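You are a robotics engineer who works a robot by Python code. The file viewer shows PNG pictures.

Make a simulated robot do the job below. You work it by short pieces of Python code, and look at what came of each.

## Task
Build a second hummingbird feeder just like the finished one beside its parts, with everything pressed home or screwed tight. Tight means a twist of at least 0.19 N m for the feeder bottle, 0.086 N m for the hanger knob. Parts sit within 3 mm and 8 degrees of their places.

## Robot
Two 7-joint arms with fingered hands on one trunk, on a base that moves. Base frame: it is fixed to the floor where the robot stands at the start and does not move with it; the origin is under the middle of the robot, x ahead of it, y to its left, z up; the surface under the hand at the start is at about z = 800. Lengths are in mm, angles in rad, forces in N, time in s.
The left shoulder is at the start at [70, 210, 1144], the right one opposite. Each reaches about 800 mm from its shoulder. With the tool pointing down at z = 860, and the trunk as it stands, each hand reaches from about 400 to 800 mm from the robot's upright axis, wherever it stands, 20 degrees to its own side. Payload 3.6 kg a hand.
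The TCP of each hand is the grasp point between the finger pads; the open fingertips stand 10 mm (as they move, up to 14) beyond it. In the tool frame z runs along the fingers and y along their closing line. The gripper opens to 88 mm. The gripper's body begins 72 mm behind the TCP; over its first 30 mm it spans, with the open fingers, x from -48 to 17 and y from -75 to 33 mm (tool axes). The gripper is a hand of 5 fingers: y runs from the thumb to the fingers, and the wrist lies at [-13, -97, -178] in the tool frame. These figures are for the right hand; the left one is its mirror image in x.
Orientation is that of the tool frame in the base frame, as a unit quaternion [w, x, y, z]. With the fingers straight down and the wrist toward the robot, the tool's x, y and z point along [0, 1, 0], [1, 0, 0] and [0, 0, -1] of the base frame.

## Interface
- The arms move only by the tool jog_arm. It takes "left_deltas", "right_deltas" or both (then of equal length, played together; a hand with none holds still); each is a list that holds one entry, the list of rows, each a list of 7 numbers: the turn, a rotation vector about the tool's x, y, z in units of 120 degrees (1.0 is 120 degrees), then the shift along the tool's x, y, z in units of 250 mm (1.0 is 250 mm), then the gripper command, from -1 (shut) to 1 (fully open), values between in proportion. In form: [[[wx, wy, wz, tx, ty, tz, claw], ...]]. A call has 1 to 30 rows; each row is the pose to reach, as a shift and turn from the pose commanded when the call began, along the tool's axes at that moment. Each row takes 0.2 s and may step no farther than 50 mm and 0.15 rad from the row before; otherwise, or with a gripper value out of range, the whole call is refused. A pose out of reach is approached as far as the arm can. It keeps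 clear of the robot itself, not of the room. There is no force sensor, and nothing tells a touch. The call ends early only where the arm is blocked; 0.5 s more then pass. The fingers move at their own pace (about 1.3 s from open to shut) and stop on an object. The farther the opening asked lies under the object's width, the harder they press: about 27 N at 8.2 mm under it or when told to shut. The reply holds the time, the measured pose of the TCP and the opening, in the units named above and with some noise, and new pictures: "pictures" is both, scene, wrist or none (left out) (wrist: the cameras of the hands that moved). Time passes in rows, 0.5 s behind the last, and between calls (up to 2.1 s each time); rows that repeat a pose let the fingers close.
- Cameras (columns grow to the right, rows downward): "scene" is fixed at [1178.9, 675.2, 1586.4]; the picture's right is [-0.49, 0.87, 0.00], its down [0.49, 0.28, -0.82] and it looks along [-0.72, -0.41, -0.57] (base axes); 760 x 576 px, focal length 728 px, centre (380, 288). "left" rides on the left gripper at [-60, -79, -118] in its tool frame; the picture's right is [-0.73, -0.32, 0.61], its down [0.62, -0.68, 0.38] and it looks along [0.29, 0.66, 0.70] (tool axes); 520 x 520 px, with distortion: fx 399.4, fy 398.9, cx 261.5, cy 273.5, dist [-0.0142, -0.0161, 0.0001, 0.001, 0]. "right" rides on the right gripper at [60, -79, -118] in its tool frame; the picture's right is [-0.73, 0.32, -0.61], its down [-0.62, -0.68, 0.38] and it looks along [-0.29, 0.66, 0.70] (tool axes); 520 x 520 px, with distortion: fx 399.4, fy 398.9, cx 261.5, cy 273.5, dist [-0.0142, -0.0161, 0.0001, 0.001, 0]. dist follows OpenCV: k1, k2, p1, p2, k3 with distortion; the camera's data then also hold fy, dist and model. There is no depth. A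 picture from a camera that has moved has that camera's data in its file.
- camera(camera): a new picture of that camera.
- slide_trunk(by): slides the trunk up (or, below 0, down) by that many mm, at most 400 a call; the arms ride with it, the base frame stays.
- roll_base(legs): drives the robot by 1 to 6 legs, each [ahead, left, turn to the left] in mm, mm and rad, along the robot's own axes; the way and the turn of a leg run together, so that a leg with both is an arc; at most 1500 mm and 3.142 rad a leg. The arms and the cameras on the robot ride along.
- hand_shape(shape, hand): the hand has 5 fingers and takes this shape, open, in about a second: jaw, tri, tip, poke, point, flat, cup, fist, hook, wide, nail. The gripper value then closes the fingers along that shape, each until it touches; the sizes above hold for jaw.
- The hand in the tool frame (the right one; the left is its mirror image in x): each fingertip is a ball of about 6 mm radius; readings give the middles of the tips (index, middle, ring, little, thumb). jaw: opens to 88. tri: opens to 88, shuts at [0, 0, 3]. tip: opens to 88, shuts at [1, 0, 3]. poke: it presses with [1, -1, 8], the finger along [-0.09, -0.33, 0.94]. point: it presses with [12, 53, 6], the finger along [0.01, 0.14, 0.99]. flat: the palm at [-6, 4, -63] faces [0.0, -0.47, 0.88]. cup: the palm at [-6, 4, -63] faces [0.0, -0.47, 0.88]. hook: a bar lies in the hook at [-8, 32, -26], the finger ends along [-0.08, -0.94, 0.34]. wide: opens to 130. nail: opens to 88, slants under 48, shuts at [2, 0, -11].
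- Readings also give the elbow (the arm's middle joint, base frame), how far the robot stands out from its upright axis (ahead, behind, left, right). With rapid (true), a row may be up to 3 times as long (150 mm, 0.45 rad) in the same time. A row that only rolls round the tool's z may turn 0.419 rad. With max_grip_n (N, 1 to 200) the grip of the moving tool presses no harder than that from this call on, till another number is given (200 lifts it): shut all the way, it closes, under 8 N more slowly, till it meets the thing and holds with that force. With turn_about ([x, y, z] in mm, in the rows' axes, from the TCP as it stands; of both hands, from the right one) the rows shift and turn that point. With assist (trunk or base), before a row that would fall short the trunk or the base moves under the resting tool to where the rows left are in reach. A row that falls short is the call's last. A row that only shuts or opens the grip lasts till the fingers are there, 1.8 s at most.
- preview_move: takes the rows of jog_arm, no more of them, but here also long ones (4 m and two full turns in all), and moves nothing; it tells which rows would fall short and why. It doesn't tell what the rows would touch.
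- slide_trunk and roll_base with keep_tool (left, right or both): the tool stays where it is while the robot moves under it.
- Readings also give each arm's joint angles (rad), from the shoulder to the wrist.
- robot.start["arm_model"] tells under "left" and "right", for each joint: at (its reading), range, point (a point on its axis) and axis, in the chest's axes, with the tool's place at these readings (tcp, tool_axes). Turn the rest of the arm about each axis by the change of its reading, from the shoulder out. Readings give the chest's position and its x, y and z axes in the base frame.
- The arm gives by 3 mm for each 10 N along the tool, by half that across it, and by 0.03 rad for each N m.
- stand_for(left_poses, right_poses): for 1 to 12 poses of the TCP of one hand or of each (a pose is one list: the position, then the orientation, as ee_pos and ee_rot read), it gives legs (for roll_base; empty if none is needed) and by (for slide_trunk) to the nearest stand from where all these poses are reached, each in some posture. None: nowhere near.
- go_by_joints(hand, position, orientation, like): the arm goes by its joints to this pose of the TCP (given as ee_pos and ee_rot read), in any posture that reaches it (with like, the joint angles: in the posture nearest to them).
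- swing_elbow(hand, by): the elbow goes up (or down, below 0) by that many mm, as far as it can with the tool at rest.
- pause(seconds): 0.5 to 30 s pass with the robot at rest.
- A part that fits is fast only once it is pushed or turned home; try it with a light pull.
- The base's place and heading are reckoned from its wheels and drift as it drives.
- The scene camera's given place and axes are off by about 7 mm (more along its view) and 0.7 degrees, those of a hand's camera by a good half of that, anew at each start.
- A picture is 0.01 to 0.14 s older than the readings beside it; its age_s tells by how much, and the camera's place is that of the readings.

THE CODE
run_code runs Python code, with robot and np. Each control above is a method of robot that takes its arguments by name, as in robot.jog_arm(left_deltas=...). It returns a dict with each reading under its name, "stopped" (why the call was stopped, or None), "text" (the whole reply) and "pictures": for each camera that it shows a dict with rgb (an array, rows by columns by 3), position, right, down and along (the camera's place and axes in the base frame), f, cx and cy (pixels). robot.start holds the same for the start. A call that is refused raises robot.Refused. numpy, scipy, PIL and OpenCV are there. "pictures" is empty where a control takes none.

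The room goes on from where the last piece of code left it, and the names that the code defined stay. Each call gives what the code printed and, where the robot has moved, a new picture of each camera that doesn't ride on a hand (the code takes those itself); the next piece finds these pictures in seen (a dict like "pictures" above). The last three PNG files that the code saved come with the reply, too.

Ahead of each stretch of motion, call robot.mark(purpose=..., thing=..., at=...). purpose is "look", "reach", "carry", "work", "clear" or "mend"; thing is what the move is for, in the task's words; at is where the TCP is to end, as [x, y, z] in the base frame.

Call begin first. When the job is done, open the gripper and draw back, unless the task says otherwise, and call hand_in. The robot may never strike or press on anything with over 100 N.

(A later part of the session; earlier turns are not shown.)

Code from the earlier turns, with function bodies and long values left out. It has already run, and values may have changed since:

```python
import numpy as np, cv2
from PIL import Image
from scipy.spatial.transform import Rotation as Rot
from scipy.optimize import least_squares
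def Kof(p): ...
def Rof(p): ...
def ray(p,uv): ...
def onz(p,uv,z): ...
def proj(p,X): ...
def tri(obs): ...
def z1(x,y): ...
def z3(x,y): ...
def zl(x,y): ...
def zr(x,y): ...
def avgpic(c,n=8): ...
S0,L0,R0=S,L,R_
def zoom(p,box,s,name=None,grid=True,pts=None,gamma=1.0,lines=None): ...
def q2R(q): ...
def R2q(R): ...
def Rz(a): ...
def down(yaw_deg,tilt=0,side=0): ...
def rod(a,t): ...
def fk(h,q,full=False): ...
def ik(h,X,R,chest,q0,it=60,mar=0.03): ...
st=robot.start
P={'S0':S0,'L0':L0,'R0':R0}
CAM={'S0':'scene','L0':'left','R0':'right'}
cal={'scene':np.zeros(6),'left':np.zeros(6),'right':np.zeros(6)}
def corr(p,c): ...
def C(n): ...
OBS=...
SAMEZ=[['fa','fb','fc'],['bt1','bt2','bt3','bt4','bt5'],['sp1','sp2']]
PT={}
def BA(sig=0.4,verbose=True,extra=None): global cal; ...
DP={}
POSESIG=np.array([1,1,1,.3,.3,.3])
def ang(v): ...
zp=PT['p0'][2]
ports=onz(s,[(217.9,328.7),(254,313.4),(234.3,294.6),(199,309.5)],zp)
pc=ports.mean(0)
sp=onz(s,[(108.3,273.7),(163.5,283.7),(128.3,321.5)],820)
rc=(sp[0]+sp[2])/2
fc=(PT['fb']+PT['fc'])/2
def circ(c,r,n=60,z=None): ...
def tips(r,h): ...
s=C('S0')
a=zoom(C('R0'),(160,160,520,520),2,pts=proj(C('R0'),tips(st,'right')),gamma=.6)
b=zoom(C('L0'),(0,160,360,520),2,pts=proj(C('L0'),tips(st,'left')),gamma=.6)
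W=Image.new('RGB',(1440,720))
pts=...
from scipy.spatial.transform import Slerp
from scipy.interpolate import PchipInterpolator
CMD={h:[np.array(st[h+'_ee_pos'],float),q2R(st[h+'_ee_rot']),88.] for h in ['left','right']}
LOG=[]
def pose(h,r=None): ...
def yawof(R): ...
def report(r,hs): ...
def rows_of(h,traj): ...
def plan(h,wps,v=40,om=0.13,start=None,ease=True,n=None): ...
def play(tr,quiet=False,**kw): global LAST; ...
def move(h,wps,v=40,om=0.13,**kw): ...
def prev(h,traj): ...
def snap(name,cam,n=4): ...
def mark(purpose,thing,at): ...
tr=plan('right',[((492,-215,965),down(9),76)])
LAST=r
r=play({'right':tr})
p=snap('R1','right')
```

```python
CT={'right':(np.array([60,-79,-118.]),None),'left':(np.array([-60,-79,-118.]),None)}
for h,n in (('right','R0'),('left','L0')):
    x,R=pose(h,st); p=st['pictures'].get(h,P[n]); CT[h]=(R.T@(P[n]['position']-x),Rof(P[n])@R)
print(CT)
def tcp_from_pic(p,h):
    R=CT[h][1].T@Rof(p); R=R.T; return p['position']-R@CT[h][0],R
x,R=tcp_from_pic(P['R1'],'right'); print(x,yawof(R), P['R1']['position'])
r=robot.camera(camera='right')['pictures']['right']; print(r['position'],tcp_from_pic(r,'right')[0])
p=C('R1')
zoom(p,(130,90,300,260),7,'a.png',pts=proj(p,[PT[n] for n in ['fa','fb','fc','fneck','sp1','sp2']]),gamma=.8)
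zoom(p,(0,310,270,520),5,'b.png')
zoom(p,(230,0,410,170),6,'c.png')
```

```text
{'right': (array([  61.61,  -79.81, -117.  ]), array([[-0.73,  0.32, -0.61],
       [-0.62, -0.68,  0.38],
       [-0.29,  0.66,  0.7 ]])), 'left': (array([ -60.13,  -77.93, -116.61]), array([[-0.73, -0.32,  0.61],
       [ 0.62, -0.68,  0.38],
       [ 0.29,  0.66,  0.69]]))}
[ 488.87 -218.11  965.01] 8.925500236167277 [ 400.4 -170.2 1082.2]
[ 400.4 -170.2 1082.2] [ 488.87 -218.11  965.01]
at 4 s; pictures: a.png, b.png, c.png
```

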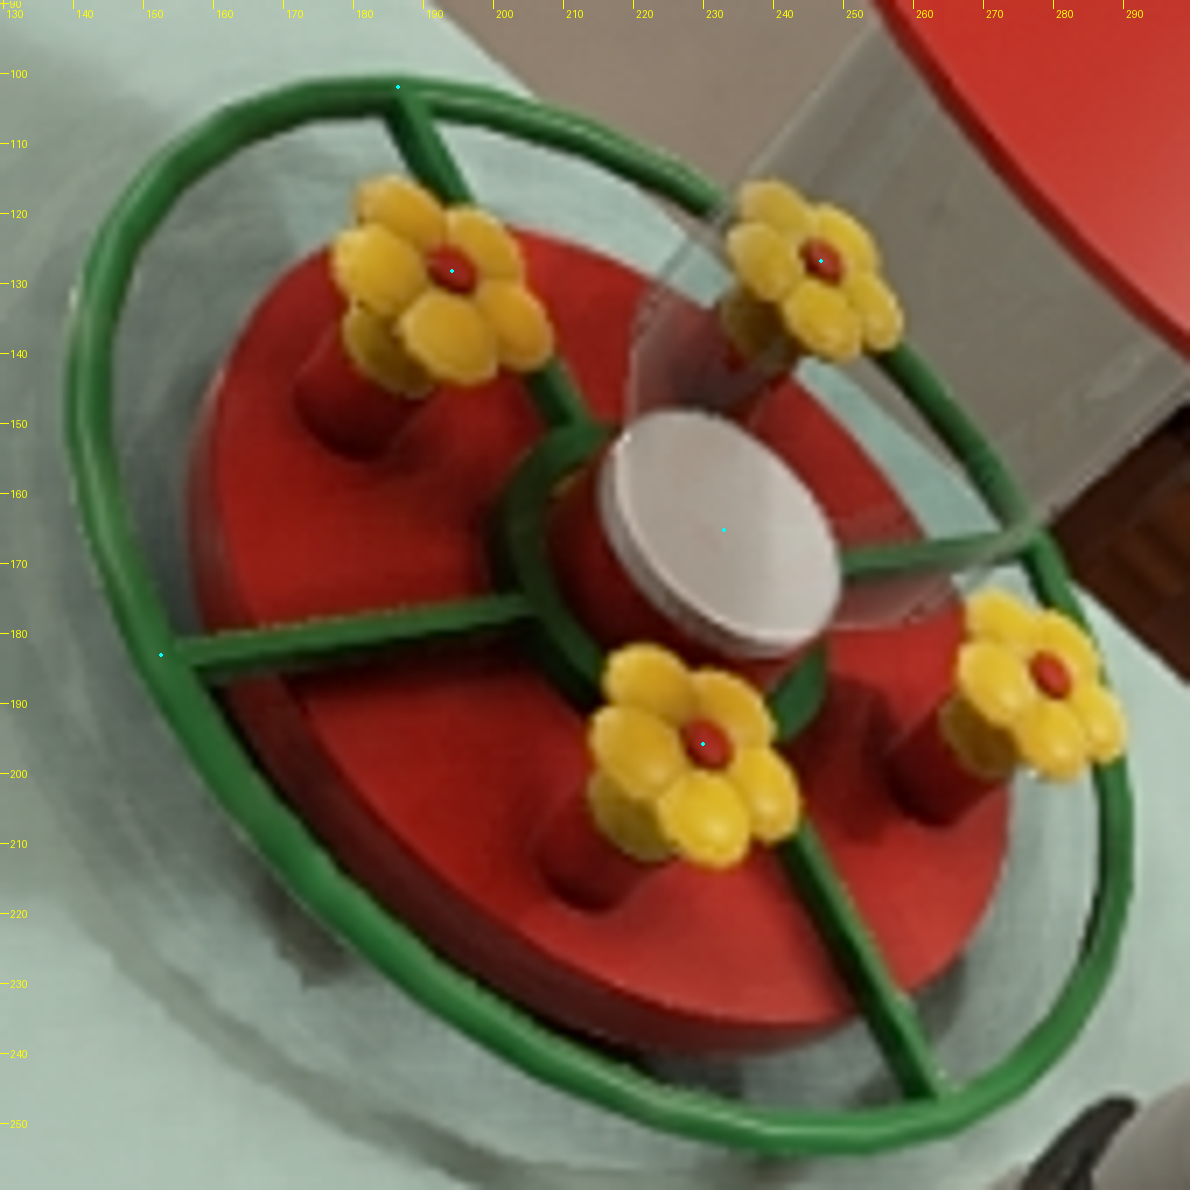

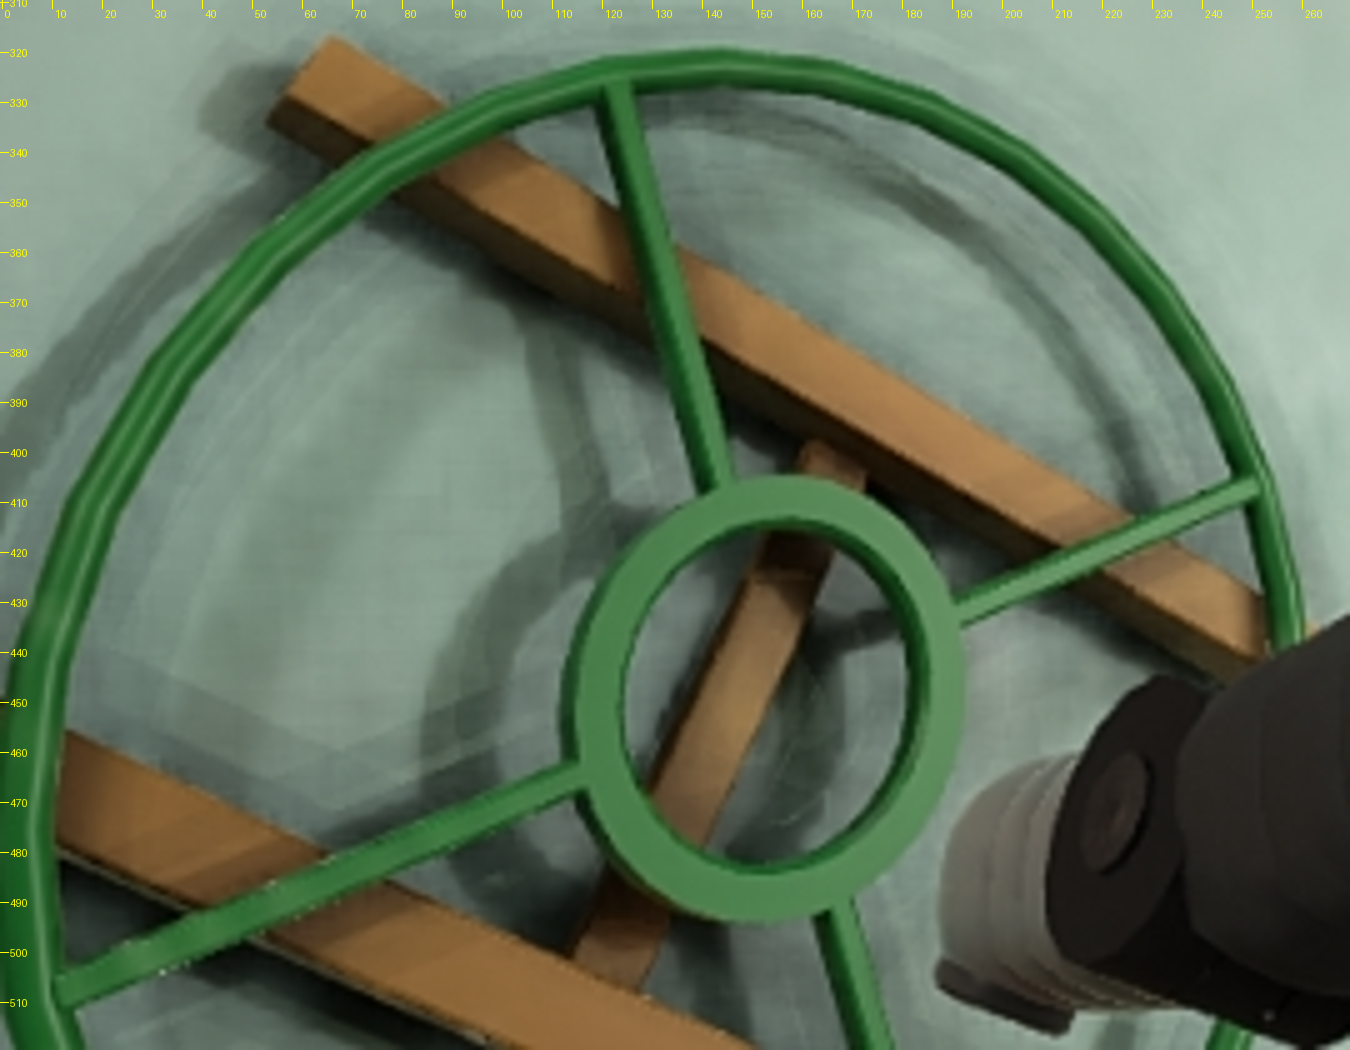

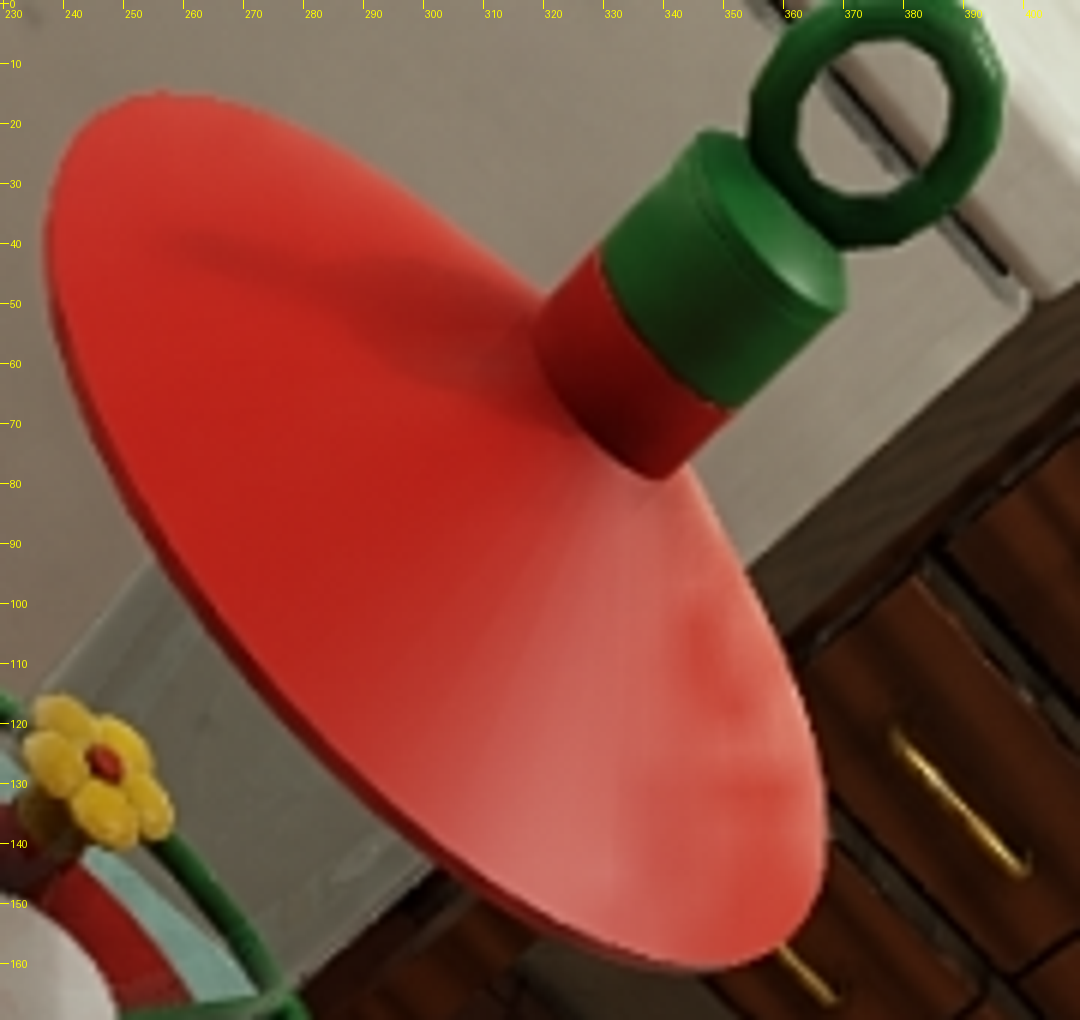

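```python
from scipy.ndimage import map_coordinates, gaussian_filter1d
def edgepts(p,uv,nrm,w,feat=None):
    a=p['rgb'].astype(float); a=a if feat is None else feat(a)[...,None]
    ts=np.arange(-w,w+.01,.25); G=uv[:,None,:]+ts[None,:,None]*nrm[:,None,:]
    V=np.stack([map_coordinates(a[...,k],[G[...,1],G[...,0]],order=3,mode='nearest') for k in range(a.shape[2])],-1)
    D=gaussian_filter1d(V,2,axis=1,order=1)
    g=np.linalg.norm(D,axis=2) if feat is None else D[...,0]
    i=g[:,1:-1].argmax(1)+1; k=np.arange(len(uv)); y0,y1,y2=g[k,i-1],g[k,i],g[k,i+1]
    off=np.clip(.5*(y0-y2)/np.minimum(y0-2*y1+y2,-1e-9),-1,1)
    ok=(i>1)&(i<len(ts)-2)&(y1>0.25*np.median(y1))&(uv>2).all(1)&(uv[:,0]<a.shape[1]-3)&(uv[:,1]<a.shape[0]-3)
    return uv+nrm*(ts[i]+off*.25)[:,None],ok
def fitcirc(p,c,r,arcs=((0,360),),w=(3,2,1.5),feat=None,fixr=False,n=90,out=None):
    c=np.array(c,float); t=np.radians(np.concatenate([np.arange(a,b,360/n) for a,b in arcs])); U=np.c_[np.cos(t),np.sin(t),0*t]
    for ww in w:
        uv=proj(p,c+r*U); tg=proj(p,c+r*U+0.1*np.c_[-U[:,1],U[:,0],0*t])-uv; nr=np.c_[tg[:,1],-tg[:,0]]; nr/=np.linalg.norm(nr,axis=1)[:,None]
        nr*=np.sign(((proj(p,c+(r+.1)*U)-uv)*nr).sum(1))[:,None]
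        e,ok=edgepts(p,uv,nr,ww,feat); X=onz(p,e[ok],c[2])
        f=lambda v:np.hypot(X[:,0]-v[0],X[:,1]-v[1])-(r if fixr else v[2])
        s=least_squares(f,[c[0],c[1],r],loss='cauchy',f_scale=.2); c[:2]=s.x[:2]; r=r if fixr else s.x[2]
    if out is not None: out.append(e[ok])
    return c,r,proj(p,c),np.median(np.abs(s.fun))
green=lambda a:a[...,1]-a[...,0]*.5-a[...,2]*.5
red=lambda a:a[...,0]-a[...,1]
lum=lambda a:a.mean(2)
neg=lambda f:(lambda a:-f(a))
def blob(p,uv,rad,feat=red):
    a=feat(p['rgb'].astype(float)); u,v=np.round(uv).astype(int); y,x=np.mgrid[v-rad:v+rad+1,u-rad:u+rad+1]
    y=np.clip(y,0,a.shape[0]-1);x=np.clip(x,0,a.shape[1]-1); b=a[y,x]; m=(x-uv[0])**2+(y-uv[1])**2<=rad*rad
    lo,hi=np.percentile(b[m],25),np.percentile(b[m],95); w=np.clip((b-lo)/(hi-lo)*2.5-.75,0,1)*m
    return np.array([(w*x).sum(),(w*y).sum()])/w.sum()
redness=lambda a:(a[...,0]-a[...,1])/(a[...,0]+a[...,1]+20)
p=C('R1'); s=C('S0')
o=[];o2=[]
c0=onz(p,(153,449),822)
a=fitcirc(p,c0,19.5,feat=lum,out=o,arcs=((-110,70),)); print(a)
a=fitcirc(p,c0,26,feat=neg(green),out=o,arcs=((-160,0),)); print(a)
a=fitcirc(p,c0,19.5,feat=green,out=o,arcs=((90,250),)); print(a)
a=fitcirc(p,c0,26,feat=neg(lum),out=o,arcs=((70,140),(160,230))); print(a)
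for pp,nm in ((p,'R1'),(s,'S0')):
    a=fitcirc(pp,np.r_[c0[:2],820],85,feat=neg(green),out=o if nm=='R1' else o2); b=fitcirc(pp,np.r_[c0[:2],820],80,feat=green,out=o if nm=='R1' else o2); print(nm,a,b)
    OBS.setdefault('ringc',{})[nm]=tuple((a[2]+b[2])/2)
for n in ['fa','fb','fc']:
    for k,rad in (('R1',5),('R0',4),('S0',3)):
        uv=blob(P[k],proj(C(k),PT[n]),rad,redness); print(n,k,uv,OBS[n].get(k)); OBS[n][k]=tuple(uv)
OBS['fd']={'S0':tuple(blob(P['S0'],(20.2,376.6),3,redness)),'R1':tuple(blob(P['R1'],(279.5,186),5,redness))}; SAMEZ[0].append('fd')
OBS['fneck']['R1']=(233.2,164.6); OBS['sp1']['R1']=(185.3,102.7); OBS['sp2']['R1']=(151.5,183.6)
OBS['rail1']={'R1':(65.8,316.5),'S0':(150.7,318.5)}
OBS['rs0']={'R1':(121.4,323.8),'S0':(128.3,321.5)}; OBS['rs1']={'R1':(6.5,510.3),'S0':(163.5,283.7)}; SAMEZ.append(['rs0','rs1','ringc'])
del OBS['rail1']
BA()
zoom(p,(0,310,270,520),5,'b.png',pts=np.vstack(o))
```

```text
(array([ 487.1 , -250.18,  822.  ]), np.float64(20.243307085834715), array([155.01, 446.65]), np.float64(0.19722044311267695))
(array([ 487.14, -250.9 ,  822.  ]), np.float64(26.195538233596462), array([155.86, 447.33]), np.float64(0.051355882241775674))
(array([ 486.62, -250.52,  822.  ]), np.float64(19.52518899190819), array([154.94, 447.66]), np.float64(0.04253636016282947))
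(array([ 487.11, -251.08,  822.  ]), np.float64(26.151730946820727), array([156.05, 447.56]), np.float64(0.07188308609848626))
R1 (array([ 486.96, -251.38,  820.  ]), np.float64(85.50489836109801), array([154.92, 448.31]), np.float64(0.0978106780532002)) (array([ 485.72, -250.45,  820.  ]), np.float64(80.69999789463401), array([152.67, 449.08]), np.float64(0.21134927990955532))
S0 (array([ 484.74, -255.03,  820.  ]), np.float64(86.47585799682558), array([117.21, 297.27]), np.float64(0.7653981893024664)) (array([ 482.77, -255.13,  820.  ]), np.float64(79.13760911527675), array([117.99, 296.68]), np.float64(0.314344557350978))
fa R1 [194.2  128.25] None
fa R0 [238.47 348.68] (238.5, 348.7)
fa S0 [ 82.64 380.3 ] (82.7, 380.3)
fb R1 [247.04 127.04] None
fb R0 [272.09 318.4 ] (272.3, 318.3)
fb S0 [ 35.9 401.6] (35.9, 401.4)
fc R1 [230.38 195.9 ] None
fc R0 [272.42 399.02] (272.8, 399.0)
fc S0 [ 66.64 356.83] (66.2, 356.9)
S0 rms 0.21 worst ringc 0.53 
L0 rms 0.14 worst bt1 0.24 [-0.04 -0.   -0.11 -0.01  0.01 -0.03]
R0 rms 0.18 worst sp2 0.5 [ 0.11 -0.02  0.02 -0.    0.01 -0.04]
R1 rms 0.24 worst sp1 0.64 [-0.13 -0.   -0.02  0.01 -0.01  0.07]
scene [ 11.07  -2.95 -14.57  -0.42   1.18   8.6 ] +- [3.45 3.09 4.11 3.72 3.89 4.16]
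left [-0.96 -0.02 -2.71 -0.94  1.16 -4.99] +- [3.95 4.2  4.08 2.52 2.46 3.38]
right [-0.67 -0.58 -0.12  1.   -0.4   5.1 ] +- [3.13 3.72 2.69 2.41 2.46 3.34]
f1 [580.96  42.35 836.2 ] [2.6  2.44 3.02]
fa [ 690.78 -105.03  853.34] [2.6  2.48 3.11]
fb [ 754.38 -129.69  853.31] [2.63 2.52 3.12]
fc [ 665.56 -168.02  853.42] [2.63 2.47 3.12]
fneck [ 709.69 -148.75  843.96] [2.64 2.5  3.15]
p0 [487.13 -20.04 839.38] [2.69 2.49 3.22]
neck [662.44 207.54 822.86] [2.54 2.42 3.05]
bt1 [693.3  255.13 819.12] [2.59 2.43 3.01]
bt2 [709.49 176.91 819.2 ] [2.57 2.47 3.02]
bt3 [566.77 228.37 819.15] [2.51 2.39 3.02]
bt4 [611.28  17.26 819.15] [2.6  2.46 3.01]
bt5 [563.19   6.58 819.16] [2.63 2.46 3.01]
btop [662.99 207.42 943.41] [2.54 2.3  2.73]
sp1 [739.62 -72.56 828.59] [2.6  2.54 3.09]
sp2 [ 633.05 -118.45  828.68] [2.61 2.48 3.09]
ringc [ 484.76 -250.59  823.84] [2.77 2.48 3.37]
fd [ 729.65 -193.01  853.39] [2.68 2.5  3.13]
rs0 [ 529.93 -181.65  823.92] [2.74 2.45 3.35]
rs1 [ 416.68 -206.48  823.92] [2.77 2.48 3.37]
at 4 s; pictures: b.png
```

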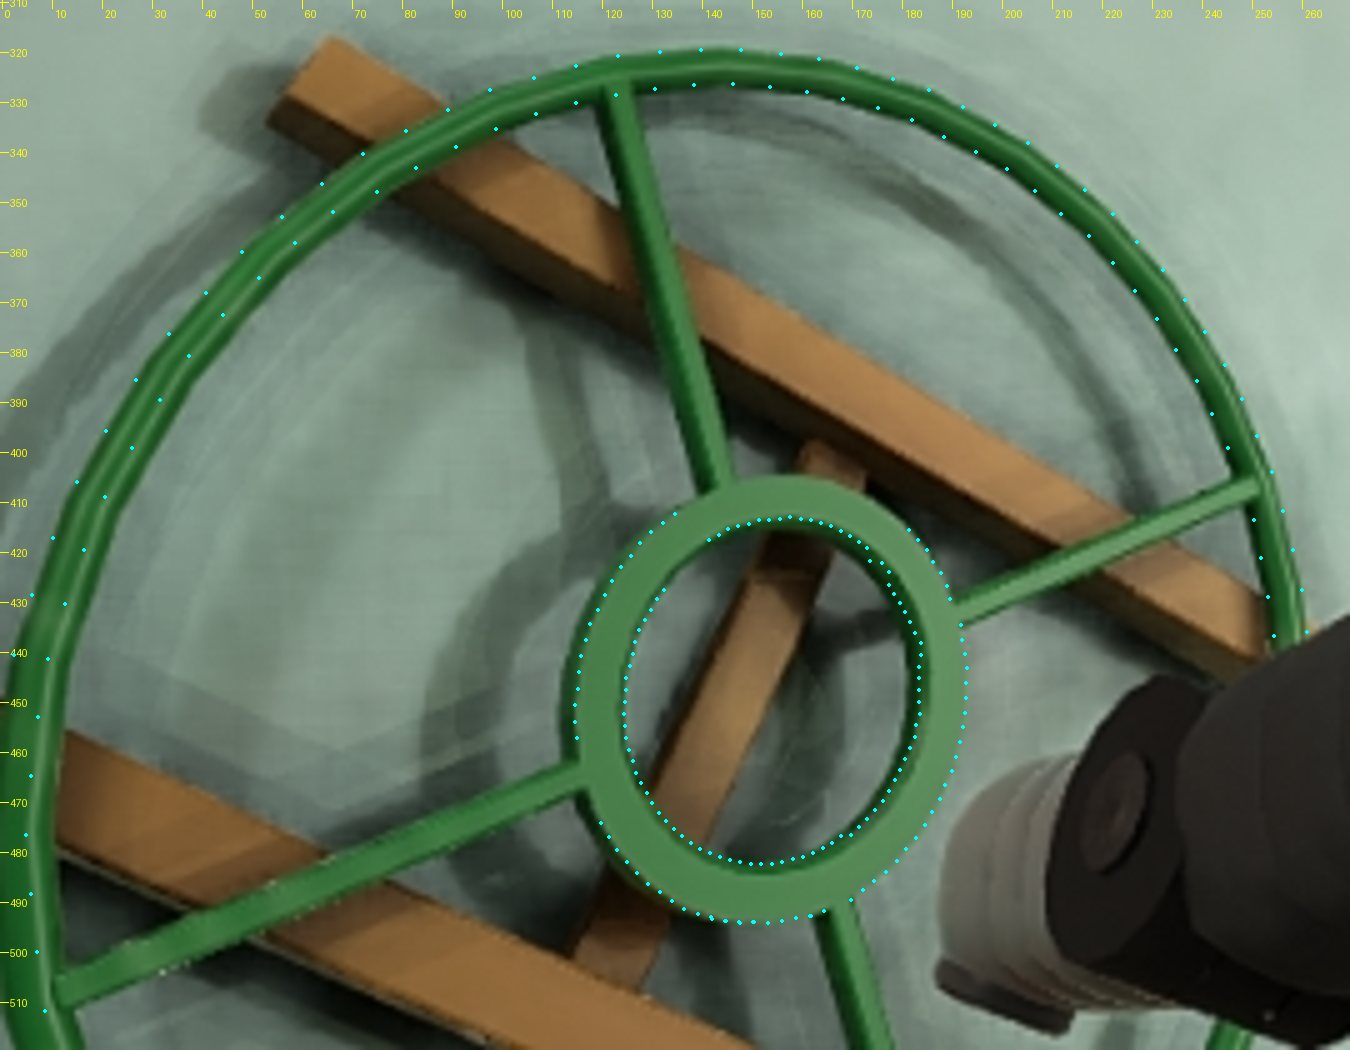

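```python
OFF={'right':np.array([-3.6,-3.6,-0.2]),'left':np.zeros(3)}
def go(h,wps,v=40,om=0.13,**kw):
    return move(h,[(None if w[0] is None else np.array(w[0],float)-OFF[h],w[1],w[2]) for w in wps],v,om,**kw)
def sync(h,name=None):
    x=pose(h)[0]
    OFF[h]=x-CMD[h][0]
r=go('right',[((485,-250.5,868),down(12.5),70)],v=35)
print(r['right_fingertips'],r['chest position'])
p=snap('R2','right'); s=snap('S2','scene')
print(tcp_from_pic(P['R2'],'right')[0])
zoom(p,(0,0,520,520),2,'a.png',pts=np.vstack([proj(p,circ(PT['ringc'],26,z=826)),proj(p,tips(r,'right'))]))
zoom(s,(50,190,200,340),7,'b.png',pts=proj(s,tips(r,'right')),gamma=.8)
```

```text
right t=5.4 pos [ 485.1 -247.7  867.1] yaw 12.2 dpos [-3.5 -0.8 -1.1] drot(mrad) [ 1.  7. -6.] w 70.4 q [1.8, 1.16, -2.19, 2.12, 0.83, -0.77, 1.09] stopped None
[[6.9, 40.1, 3.8], [-7.9, 40.9, 3.3], [-20.4, -6.4, -46.1], [-30.2, -7.6, -52.3], [0.3, -42.3, 3.5]] [3.2, -0.0, 1141.2]
[ 486.73 -247.47  865.93]
at 5 s; pictures: scene, a.png, b.png
```

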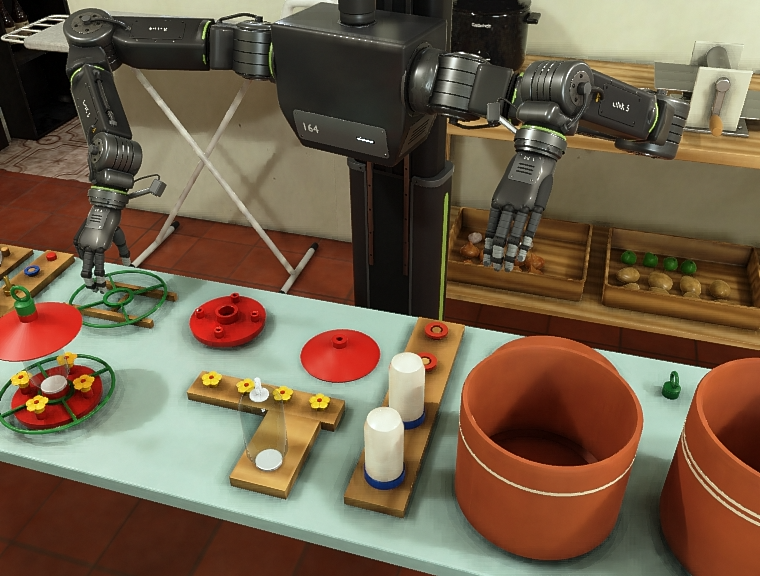

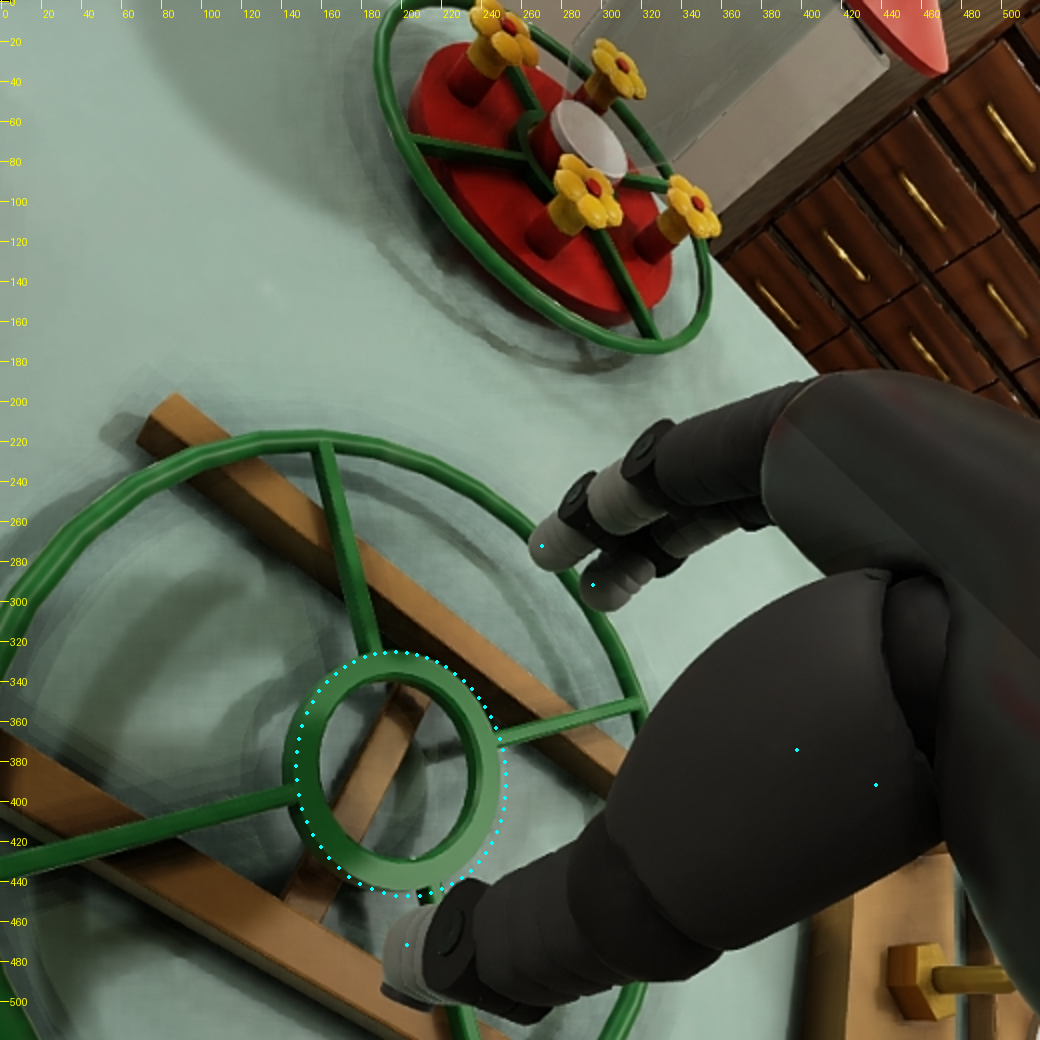

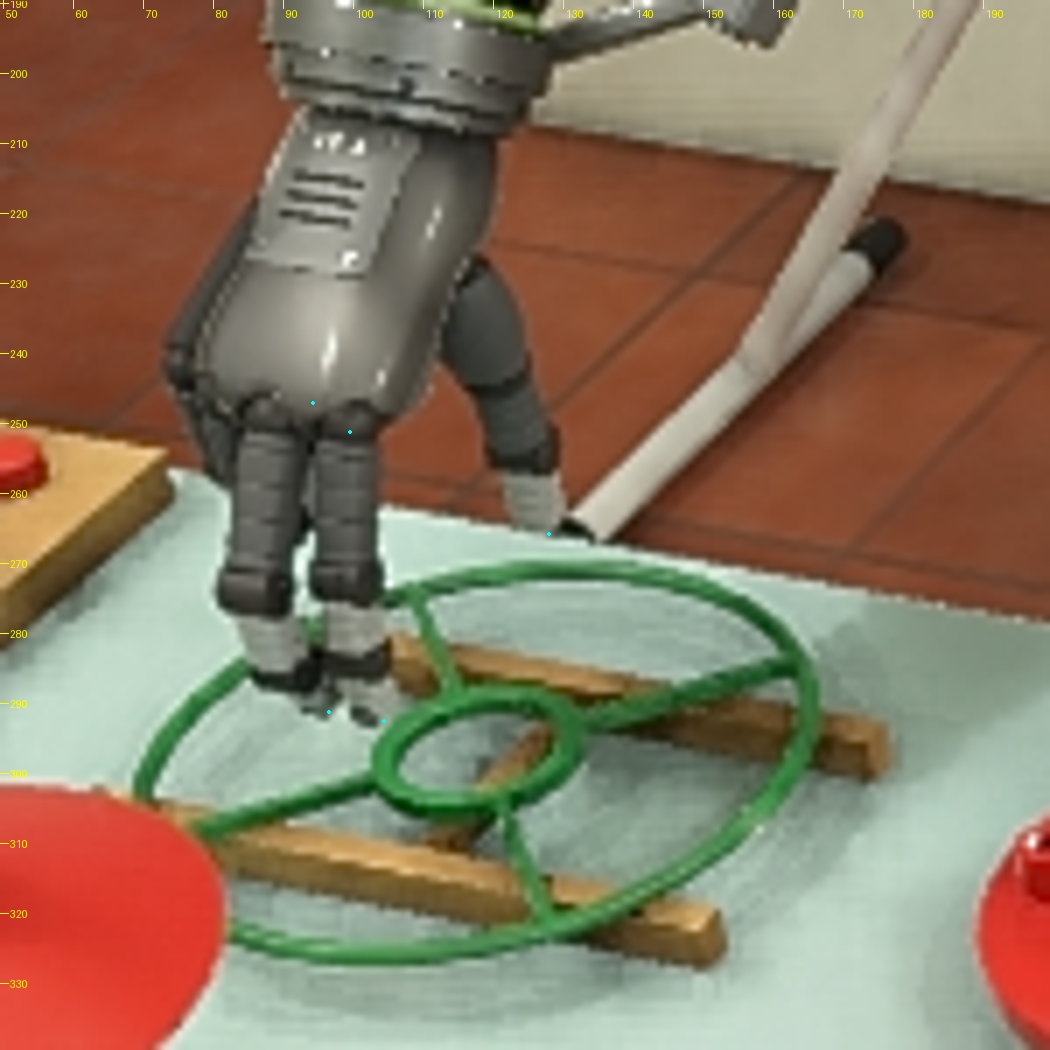

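```python
def addflowers(k,names,rad=5):
    for n in names:
        uv=proj(C(k),PT[n])
        if (uv<rad).any() or (uv>519-rad).any(): continue
        uv=blob(P[k],uv,rad+2,redness); uv=blob(P[k],uv,rad,redness); OBS[n][k]=tuple(uv)
OBS['fa']['R2']=tuple(blob(P['R2'],(254.5,13),5,redness))
for n,uv in (('fb',(311,32)),('fc',(296.5,93)),('fd',(348.5,101))): OBS[n]['R2']=tuple(blob(P['R2'],uv,5,redness))
o=[]
OBS['rtop']={}
for k,uv in (('R1',(155.9,447.4)),('R2',(197,384))):
    p=C(k); c0=onz(p,uv,824)
    a=fitcirc(p,c0,26,feat=neg(green),out=o if k=='R2' else None,arcs=((-100,-45),(-20,40))); 
    b=fitcirc(p,c0,19.5,feat=green,out=o if k=='R2' else None,arcs=((90,290),)); print(k,a,b)
    OBS['rtop'][k]=tuple(b[2])
p=C('R2')
zoom(p,(120,310,270,470),7,'a.png',pts=np.vstack(o),gamma=.8)
zoom(p,(180,0,370,190),6,'b.png',gamma=.8,pts=[OBS[n]['R2'] for n in ['fa','fb','fc','fd']])
zoom(p,(50,180,200,260),7,'c.png',gamma=.8)
```

```text
R1 (array([ 486.08, -251.16,  824.  ]), np.float64(25.913696998714872), array([156.09, 447.22]), np.float64(0.05070183942556383)) (array([ 485.14, -250.61,  824.  ]), np.float64(19.163405050122165), array([154.55, 447.95]), np.float64(0.07359119958625016))
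R2 (array([ 485.5 , -249.68,  824.  ]), np.float64(25.991938176862526), array([201.75, 381.25]), np.float64(0.025960614161231632)) (array([ 484.14, -249.12,  824.  ]), np.float64(18.954326892641994), array([199.12, 382.58]), np.float64(0.06856421187349859))
at 5 s; pictures: a.png, b.png, c.png
```

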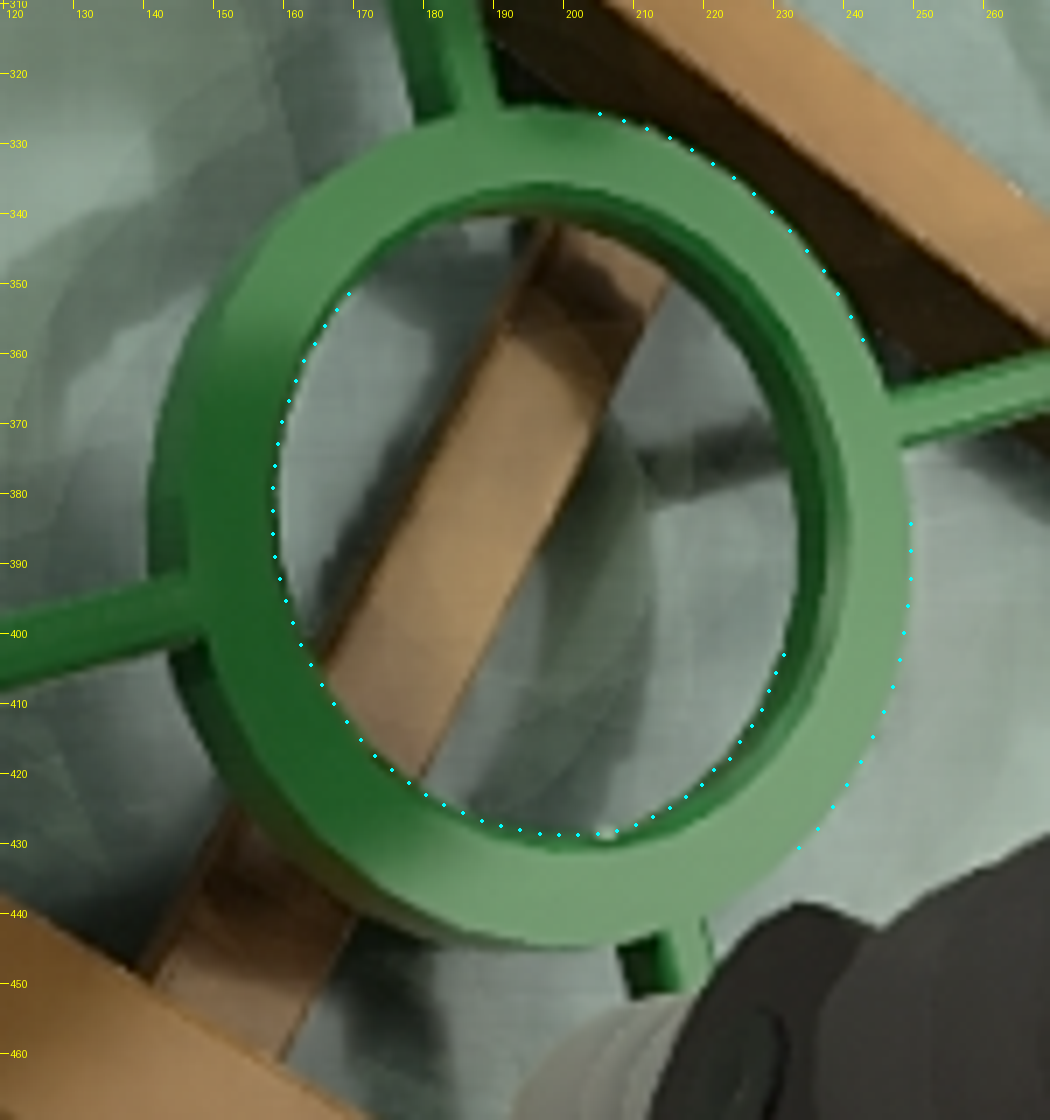

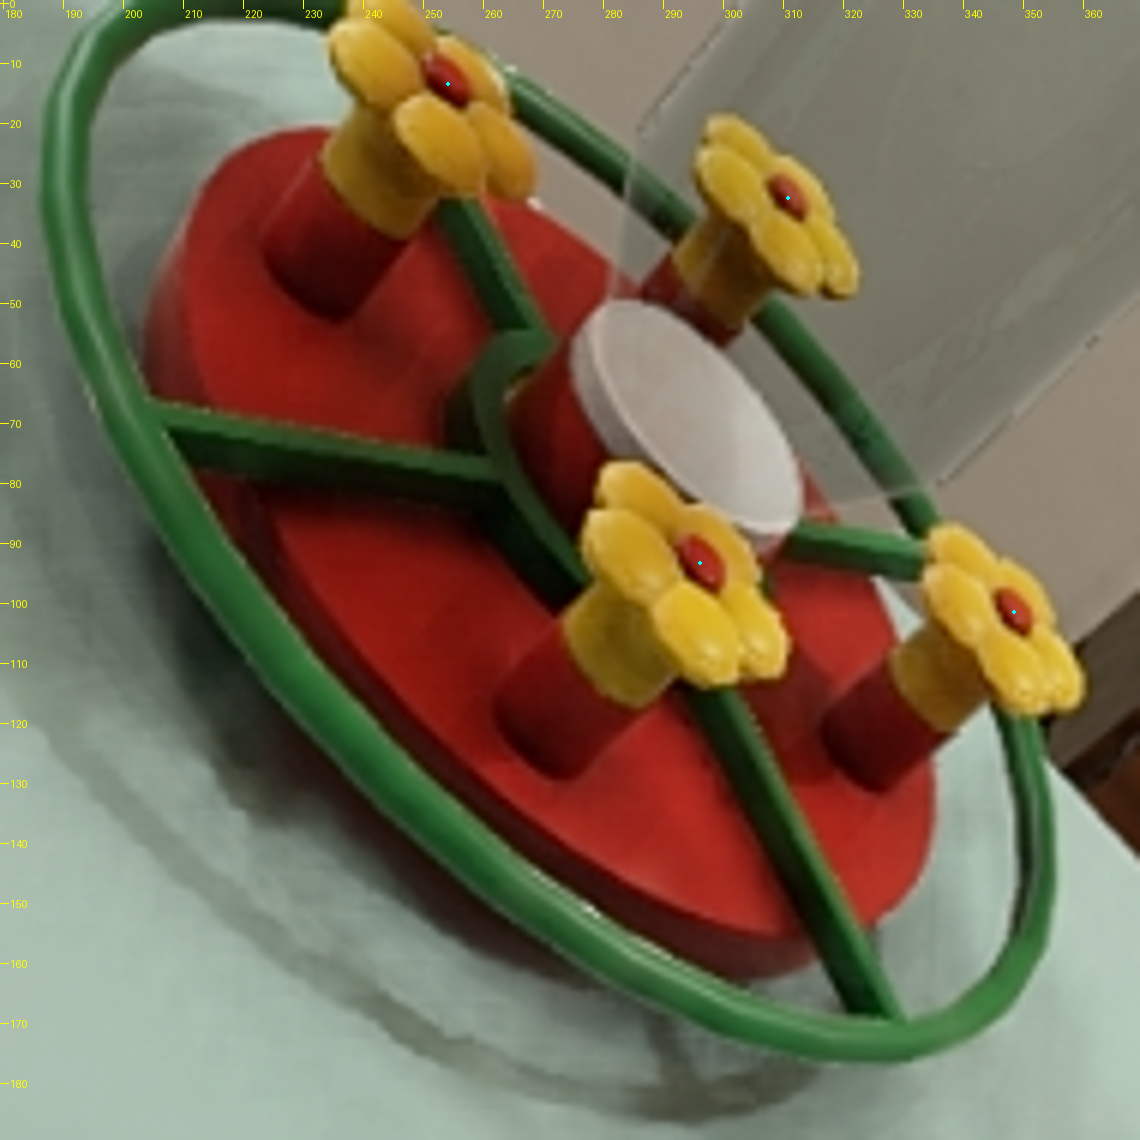

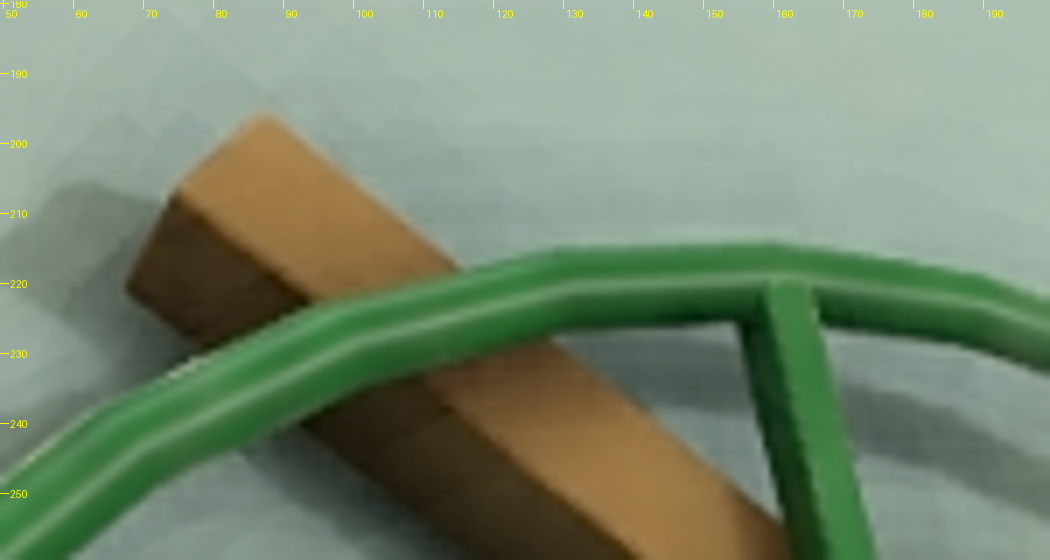

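```python
OBS['rtop']={'R1':(156.05,447.3),'R2':(201.75,381.25)}
OBS['rl1']={'R1':(65.8,316.3),'R2':(87.3,195.3)}
OBS['rl2']={'R1':(56.5,328.3),'R2':(74.7,206.7)}
OBS['rl3']={'R1':(52.5,333.6),'R2':(67.3,220.5)}
OBS['fneck']['R2']=(295.7,68.5); OBS['sp2']['R2']=(199.8,67.3); OBS['rs0']['R2']=(159.3,219.3)
SAMEZ.append(['rl1','rl2'])
POSESIG=np.array([1.5,1.5,1.5,.6,.6,.6])
BA()
for k in ['R1','R2']:
    r=P[k]['rd']; x,R=pose('right',r); print(k,R.T@(P[k]['position']-x),(Rot.from_matrix(Rof(P[k])@R@CT['right'][1].T).as_rotvec()*1000))
print(LAST['text'])
```

```text
S0 rms 0.24 worst fc 0.72 
L0 rms 0.14 worst bt1 0.24 [-0.04 -0.05 -0.31 -0.03  0.06 -0.08]
R0 rms 0.26 worst sp2 0.93 [-0.16 -0.14 -0.08  0.   -0.1  -0.07]
R1 rms 0.29 worst rs0 0.83 [-1.02  0.44 -0.24 -0.3   0.07  0.12]
R2 rms 0.27 worst sp2 0.81 [ 1.23 -0.09  0.22  0.33  0.    0.06]
scene [ 15.09  -2.15 -14.73   0.79  -1.66  11.55] +- [3.31 3.11 4.15 3.73 3.84 4.34]
left [-0.39 -0.54 -3.55 -0.63  1.49 -4.07] +- [3.96 4.21 4.17 2.52 2.46 3.3 ]
right [ 0.28  2.32 -1.2   0.93 -0.72  5.76] +- [2.85 3.38 2.79 2.4  2.47 3.4 ]
f1 [581.11  43.34 835.1 ] [2.63 2.41 3.04]
fa [ 690.79 -104.11  852.2 ] [2.68 2.48 3.14]
fb [ 754.13 -128.66  852.17] [2.72 2.51 3.15]
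fc [ 665.61 -167.11  852.28] [2.71 2.46 3.15]
fneck [ 709.5  -147.64  843.04] [2.72 2.49 3.16]
p0 [487.18 -19.3  837.5 ] [2.7  2.47 3.2 ]
neck [661.97 207.85 821.67] [2.59 2.39 3.07]
bt1 [692.76 255.39 817.93] [2.64 2.4  3.03]
bt2 [708.93 177.22 818.  ] [2.64 2.44 3.04]
bt3 [566.51 228.69 817.93] [2.53 2.36 3.04]
bt4 [611.4   18.24 817.95] [2.64 2.43 3.03]
bt5 [563.31   7.56 817.95] [2.66 2.43 3.03]
btop [662.31 207.81 942.4 ] [2.59 2.27 2.73]
sp1 [739.4  -71.51 827.66] [2.69 2.51 3.13]
sp2 [ 632.75 -116.85  827.77] [2.67 2.47 3.12]
ringc [ 485.15 -250.03  821.16] [2.83 2.51 3.32]
fd [ 729.33 -192.    852.2 ] [2.76 2.5  3.16]
rs0 [ 530.18 -180.93  821.19] [2.81 2.46 3.3 ]
rs1 [ 416.68 -205.73  821.22] [2.83 2.51 3.32]
rtop [ 485.92 -249.81  823.14] [2.92 2.53 3.69]
rl1 [ 510.58 -152.93  816.98] [2.78 2.48 3.3 ]
rl2 [ 501.39 -154.86  817.01] [2.78 2.48 3.3 ]
rl3 [ 501.94 -154.75  803.41] [2.81 2.5  3.45]
R1 [  62.4   -78.87 -117.28] [-2.09  0.02  2.32]
R2 [  61.1   -78.92 -115.53] [-5.76 -0.81  0.92]
clock: 5.4
left_ee_pos: [385.3, 416.7, 1072.0]
left_ee_rot: [0.0, 0.707, 0.707, -0.002]
left_grip_width: 87.8
left_shape: jaw
left_fingertips: [[-5.6, 48.4, 1.8], [8.9, 50.2, 2.6], [23.4, 49.9, 0.7], [35.8, 47.8, -15.9], [0.2, -50.1, 1.8]]
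left_joint angles: [-1.058, 1.356, 1.531, 2.187, 1.496, -1.415, 0.407]
left_elbow: [38.2, 515.1, 1122.4]
right_ee_pos: [485.1, -247.7, 867.1]
right_ee_rot: [-0.003, 0.628, 0.778, -0.002]
right_grip_width: 70.4
right_shape: tri
right_fingertips: [[6.9, 40.1, 3.8], [-7.9, 40.9, 3.3], [-20.4, -6.4, -46.1], [-30.2, -7.6, -52.3], [0.3, -42.3, 3.5]]
right_joint angles: [1.805, 1.162, -2.187, 2.115, 0.827, -0.773, 1.094]
right_elbow: [212.7, -479.7, 1159.7]
right joints allow a turn about the tool's z of: [2.094, -0.349]
trunk travel left (down, up): [-679.0, 261.0]
robot x, y, heading: [1.0, 1.5, -0.003]
stands out: [550.0, 267.0, 578.0, 556.0]
chest position: [3.2, -0.0, 1141.2]
chest axes: [[1.0, 0.0, -0.0016], [0.0, 1.0, -0.0004], [0.0016, 0.0004, 1.0]]
at 5 s; pictures: none, as the robot has not moved
```

```python
def tips_pic(k):
    h=CAM[k]; x,R=tcp_from_pic(P[k],h); return x+np.array(P[k]['rd'][h+'_fingertips'])@R.T
for k in ['S0','L0','R0']: P[k]['rd']=st
def ballc(p,X,r=6):
    d=X-p['position']; d/=np.linalg.norm(d); a=np.cross(d,[0,0,1]); a/=np.linalg.norm(a); b=np.cross(d,a); t=np.linspace(0,2*np.pi,40)
    return proj(p,X+r*(np.outer(np.cos(t),a)+np.outer(np.sin(t),b)))
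W=Image.new('RGB',(1600,1400))
for i,(k,box) in enumerate([('R0',(265,235,365,320)),('R1',(250,235,350,320)),('R2',(250,235,350,320)),('L0',(175,225,275,310))]):
    p=C(k); T=tips_pic(k); W.paste(zoom(p,box,8,gamma=.55,pts=np.vstack([ballc(p,t) for t in T[:3]]+[proj(p,T[:3])])),(800*(i%2),700*(i//2)))
W.save('a.png')
W=Image.new('RGB',(1600,1400))
for i,(k,box) in enumerate([('R0',(165,435,265,520)),('R1',(175,435,275,520)),('R2',(175,435,275,520)),('L0',(275,430,375,515))]):
    p=C(k); T=tips_pic(k); W.paste(zoom(p,box,8,gamma=.55,pts=np.vstack([ballc(p,t) for t in T[4:]]+[proj(p,T[4:])])),(800*(i%2),700*(i//2)))
W.save('b.png')
r=robot.camera(camera='right')['pictures']['right']; print(tcp_from_pic(r,'right')[0], CMD['right'][0])
```

```text
[ 486.73 -247.47  865.93] [ 488.6 -246.9  868.2]
at 5 s; pictures: a.png, b.png
```

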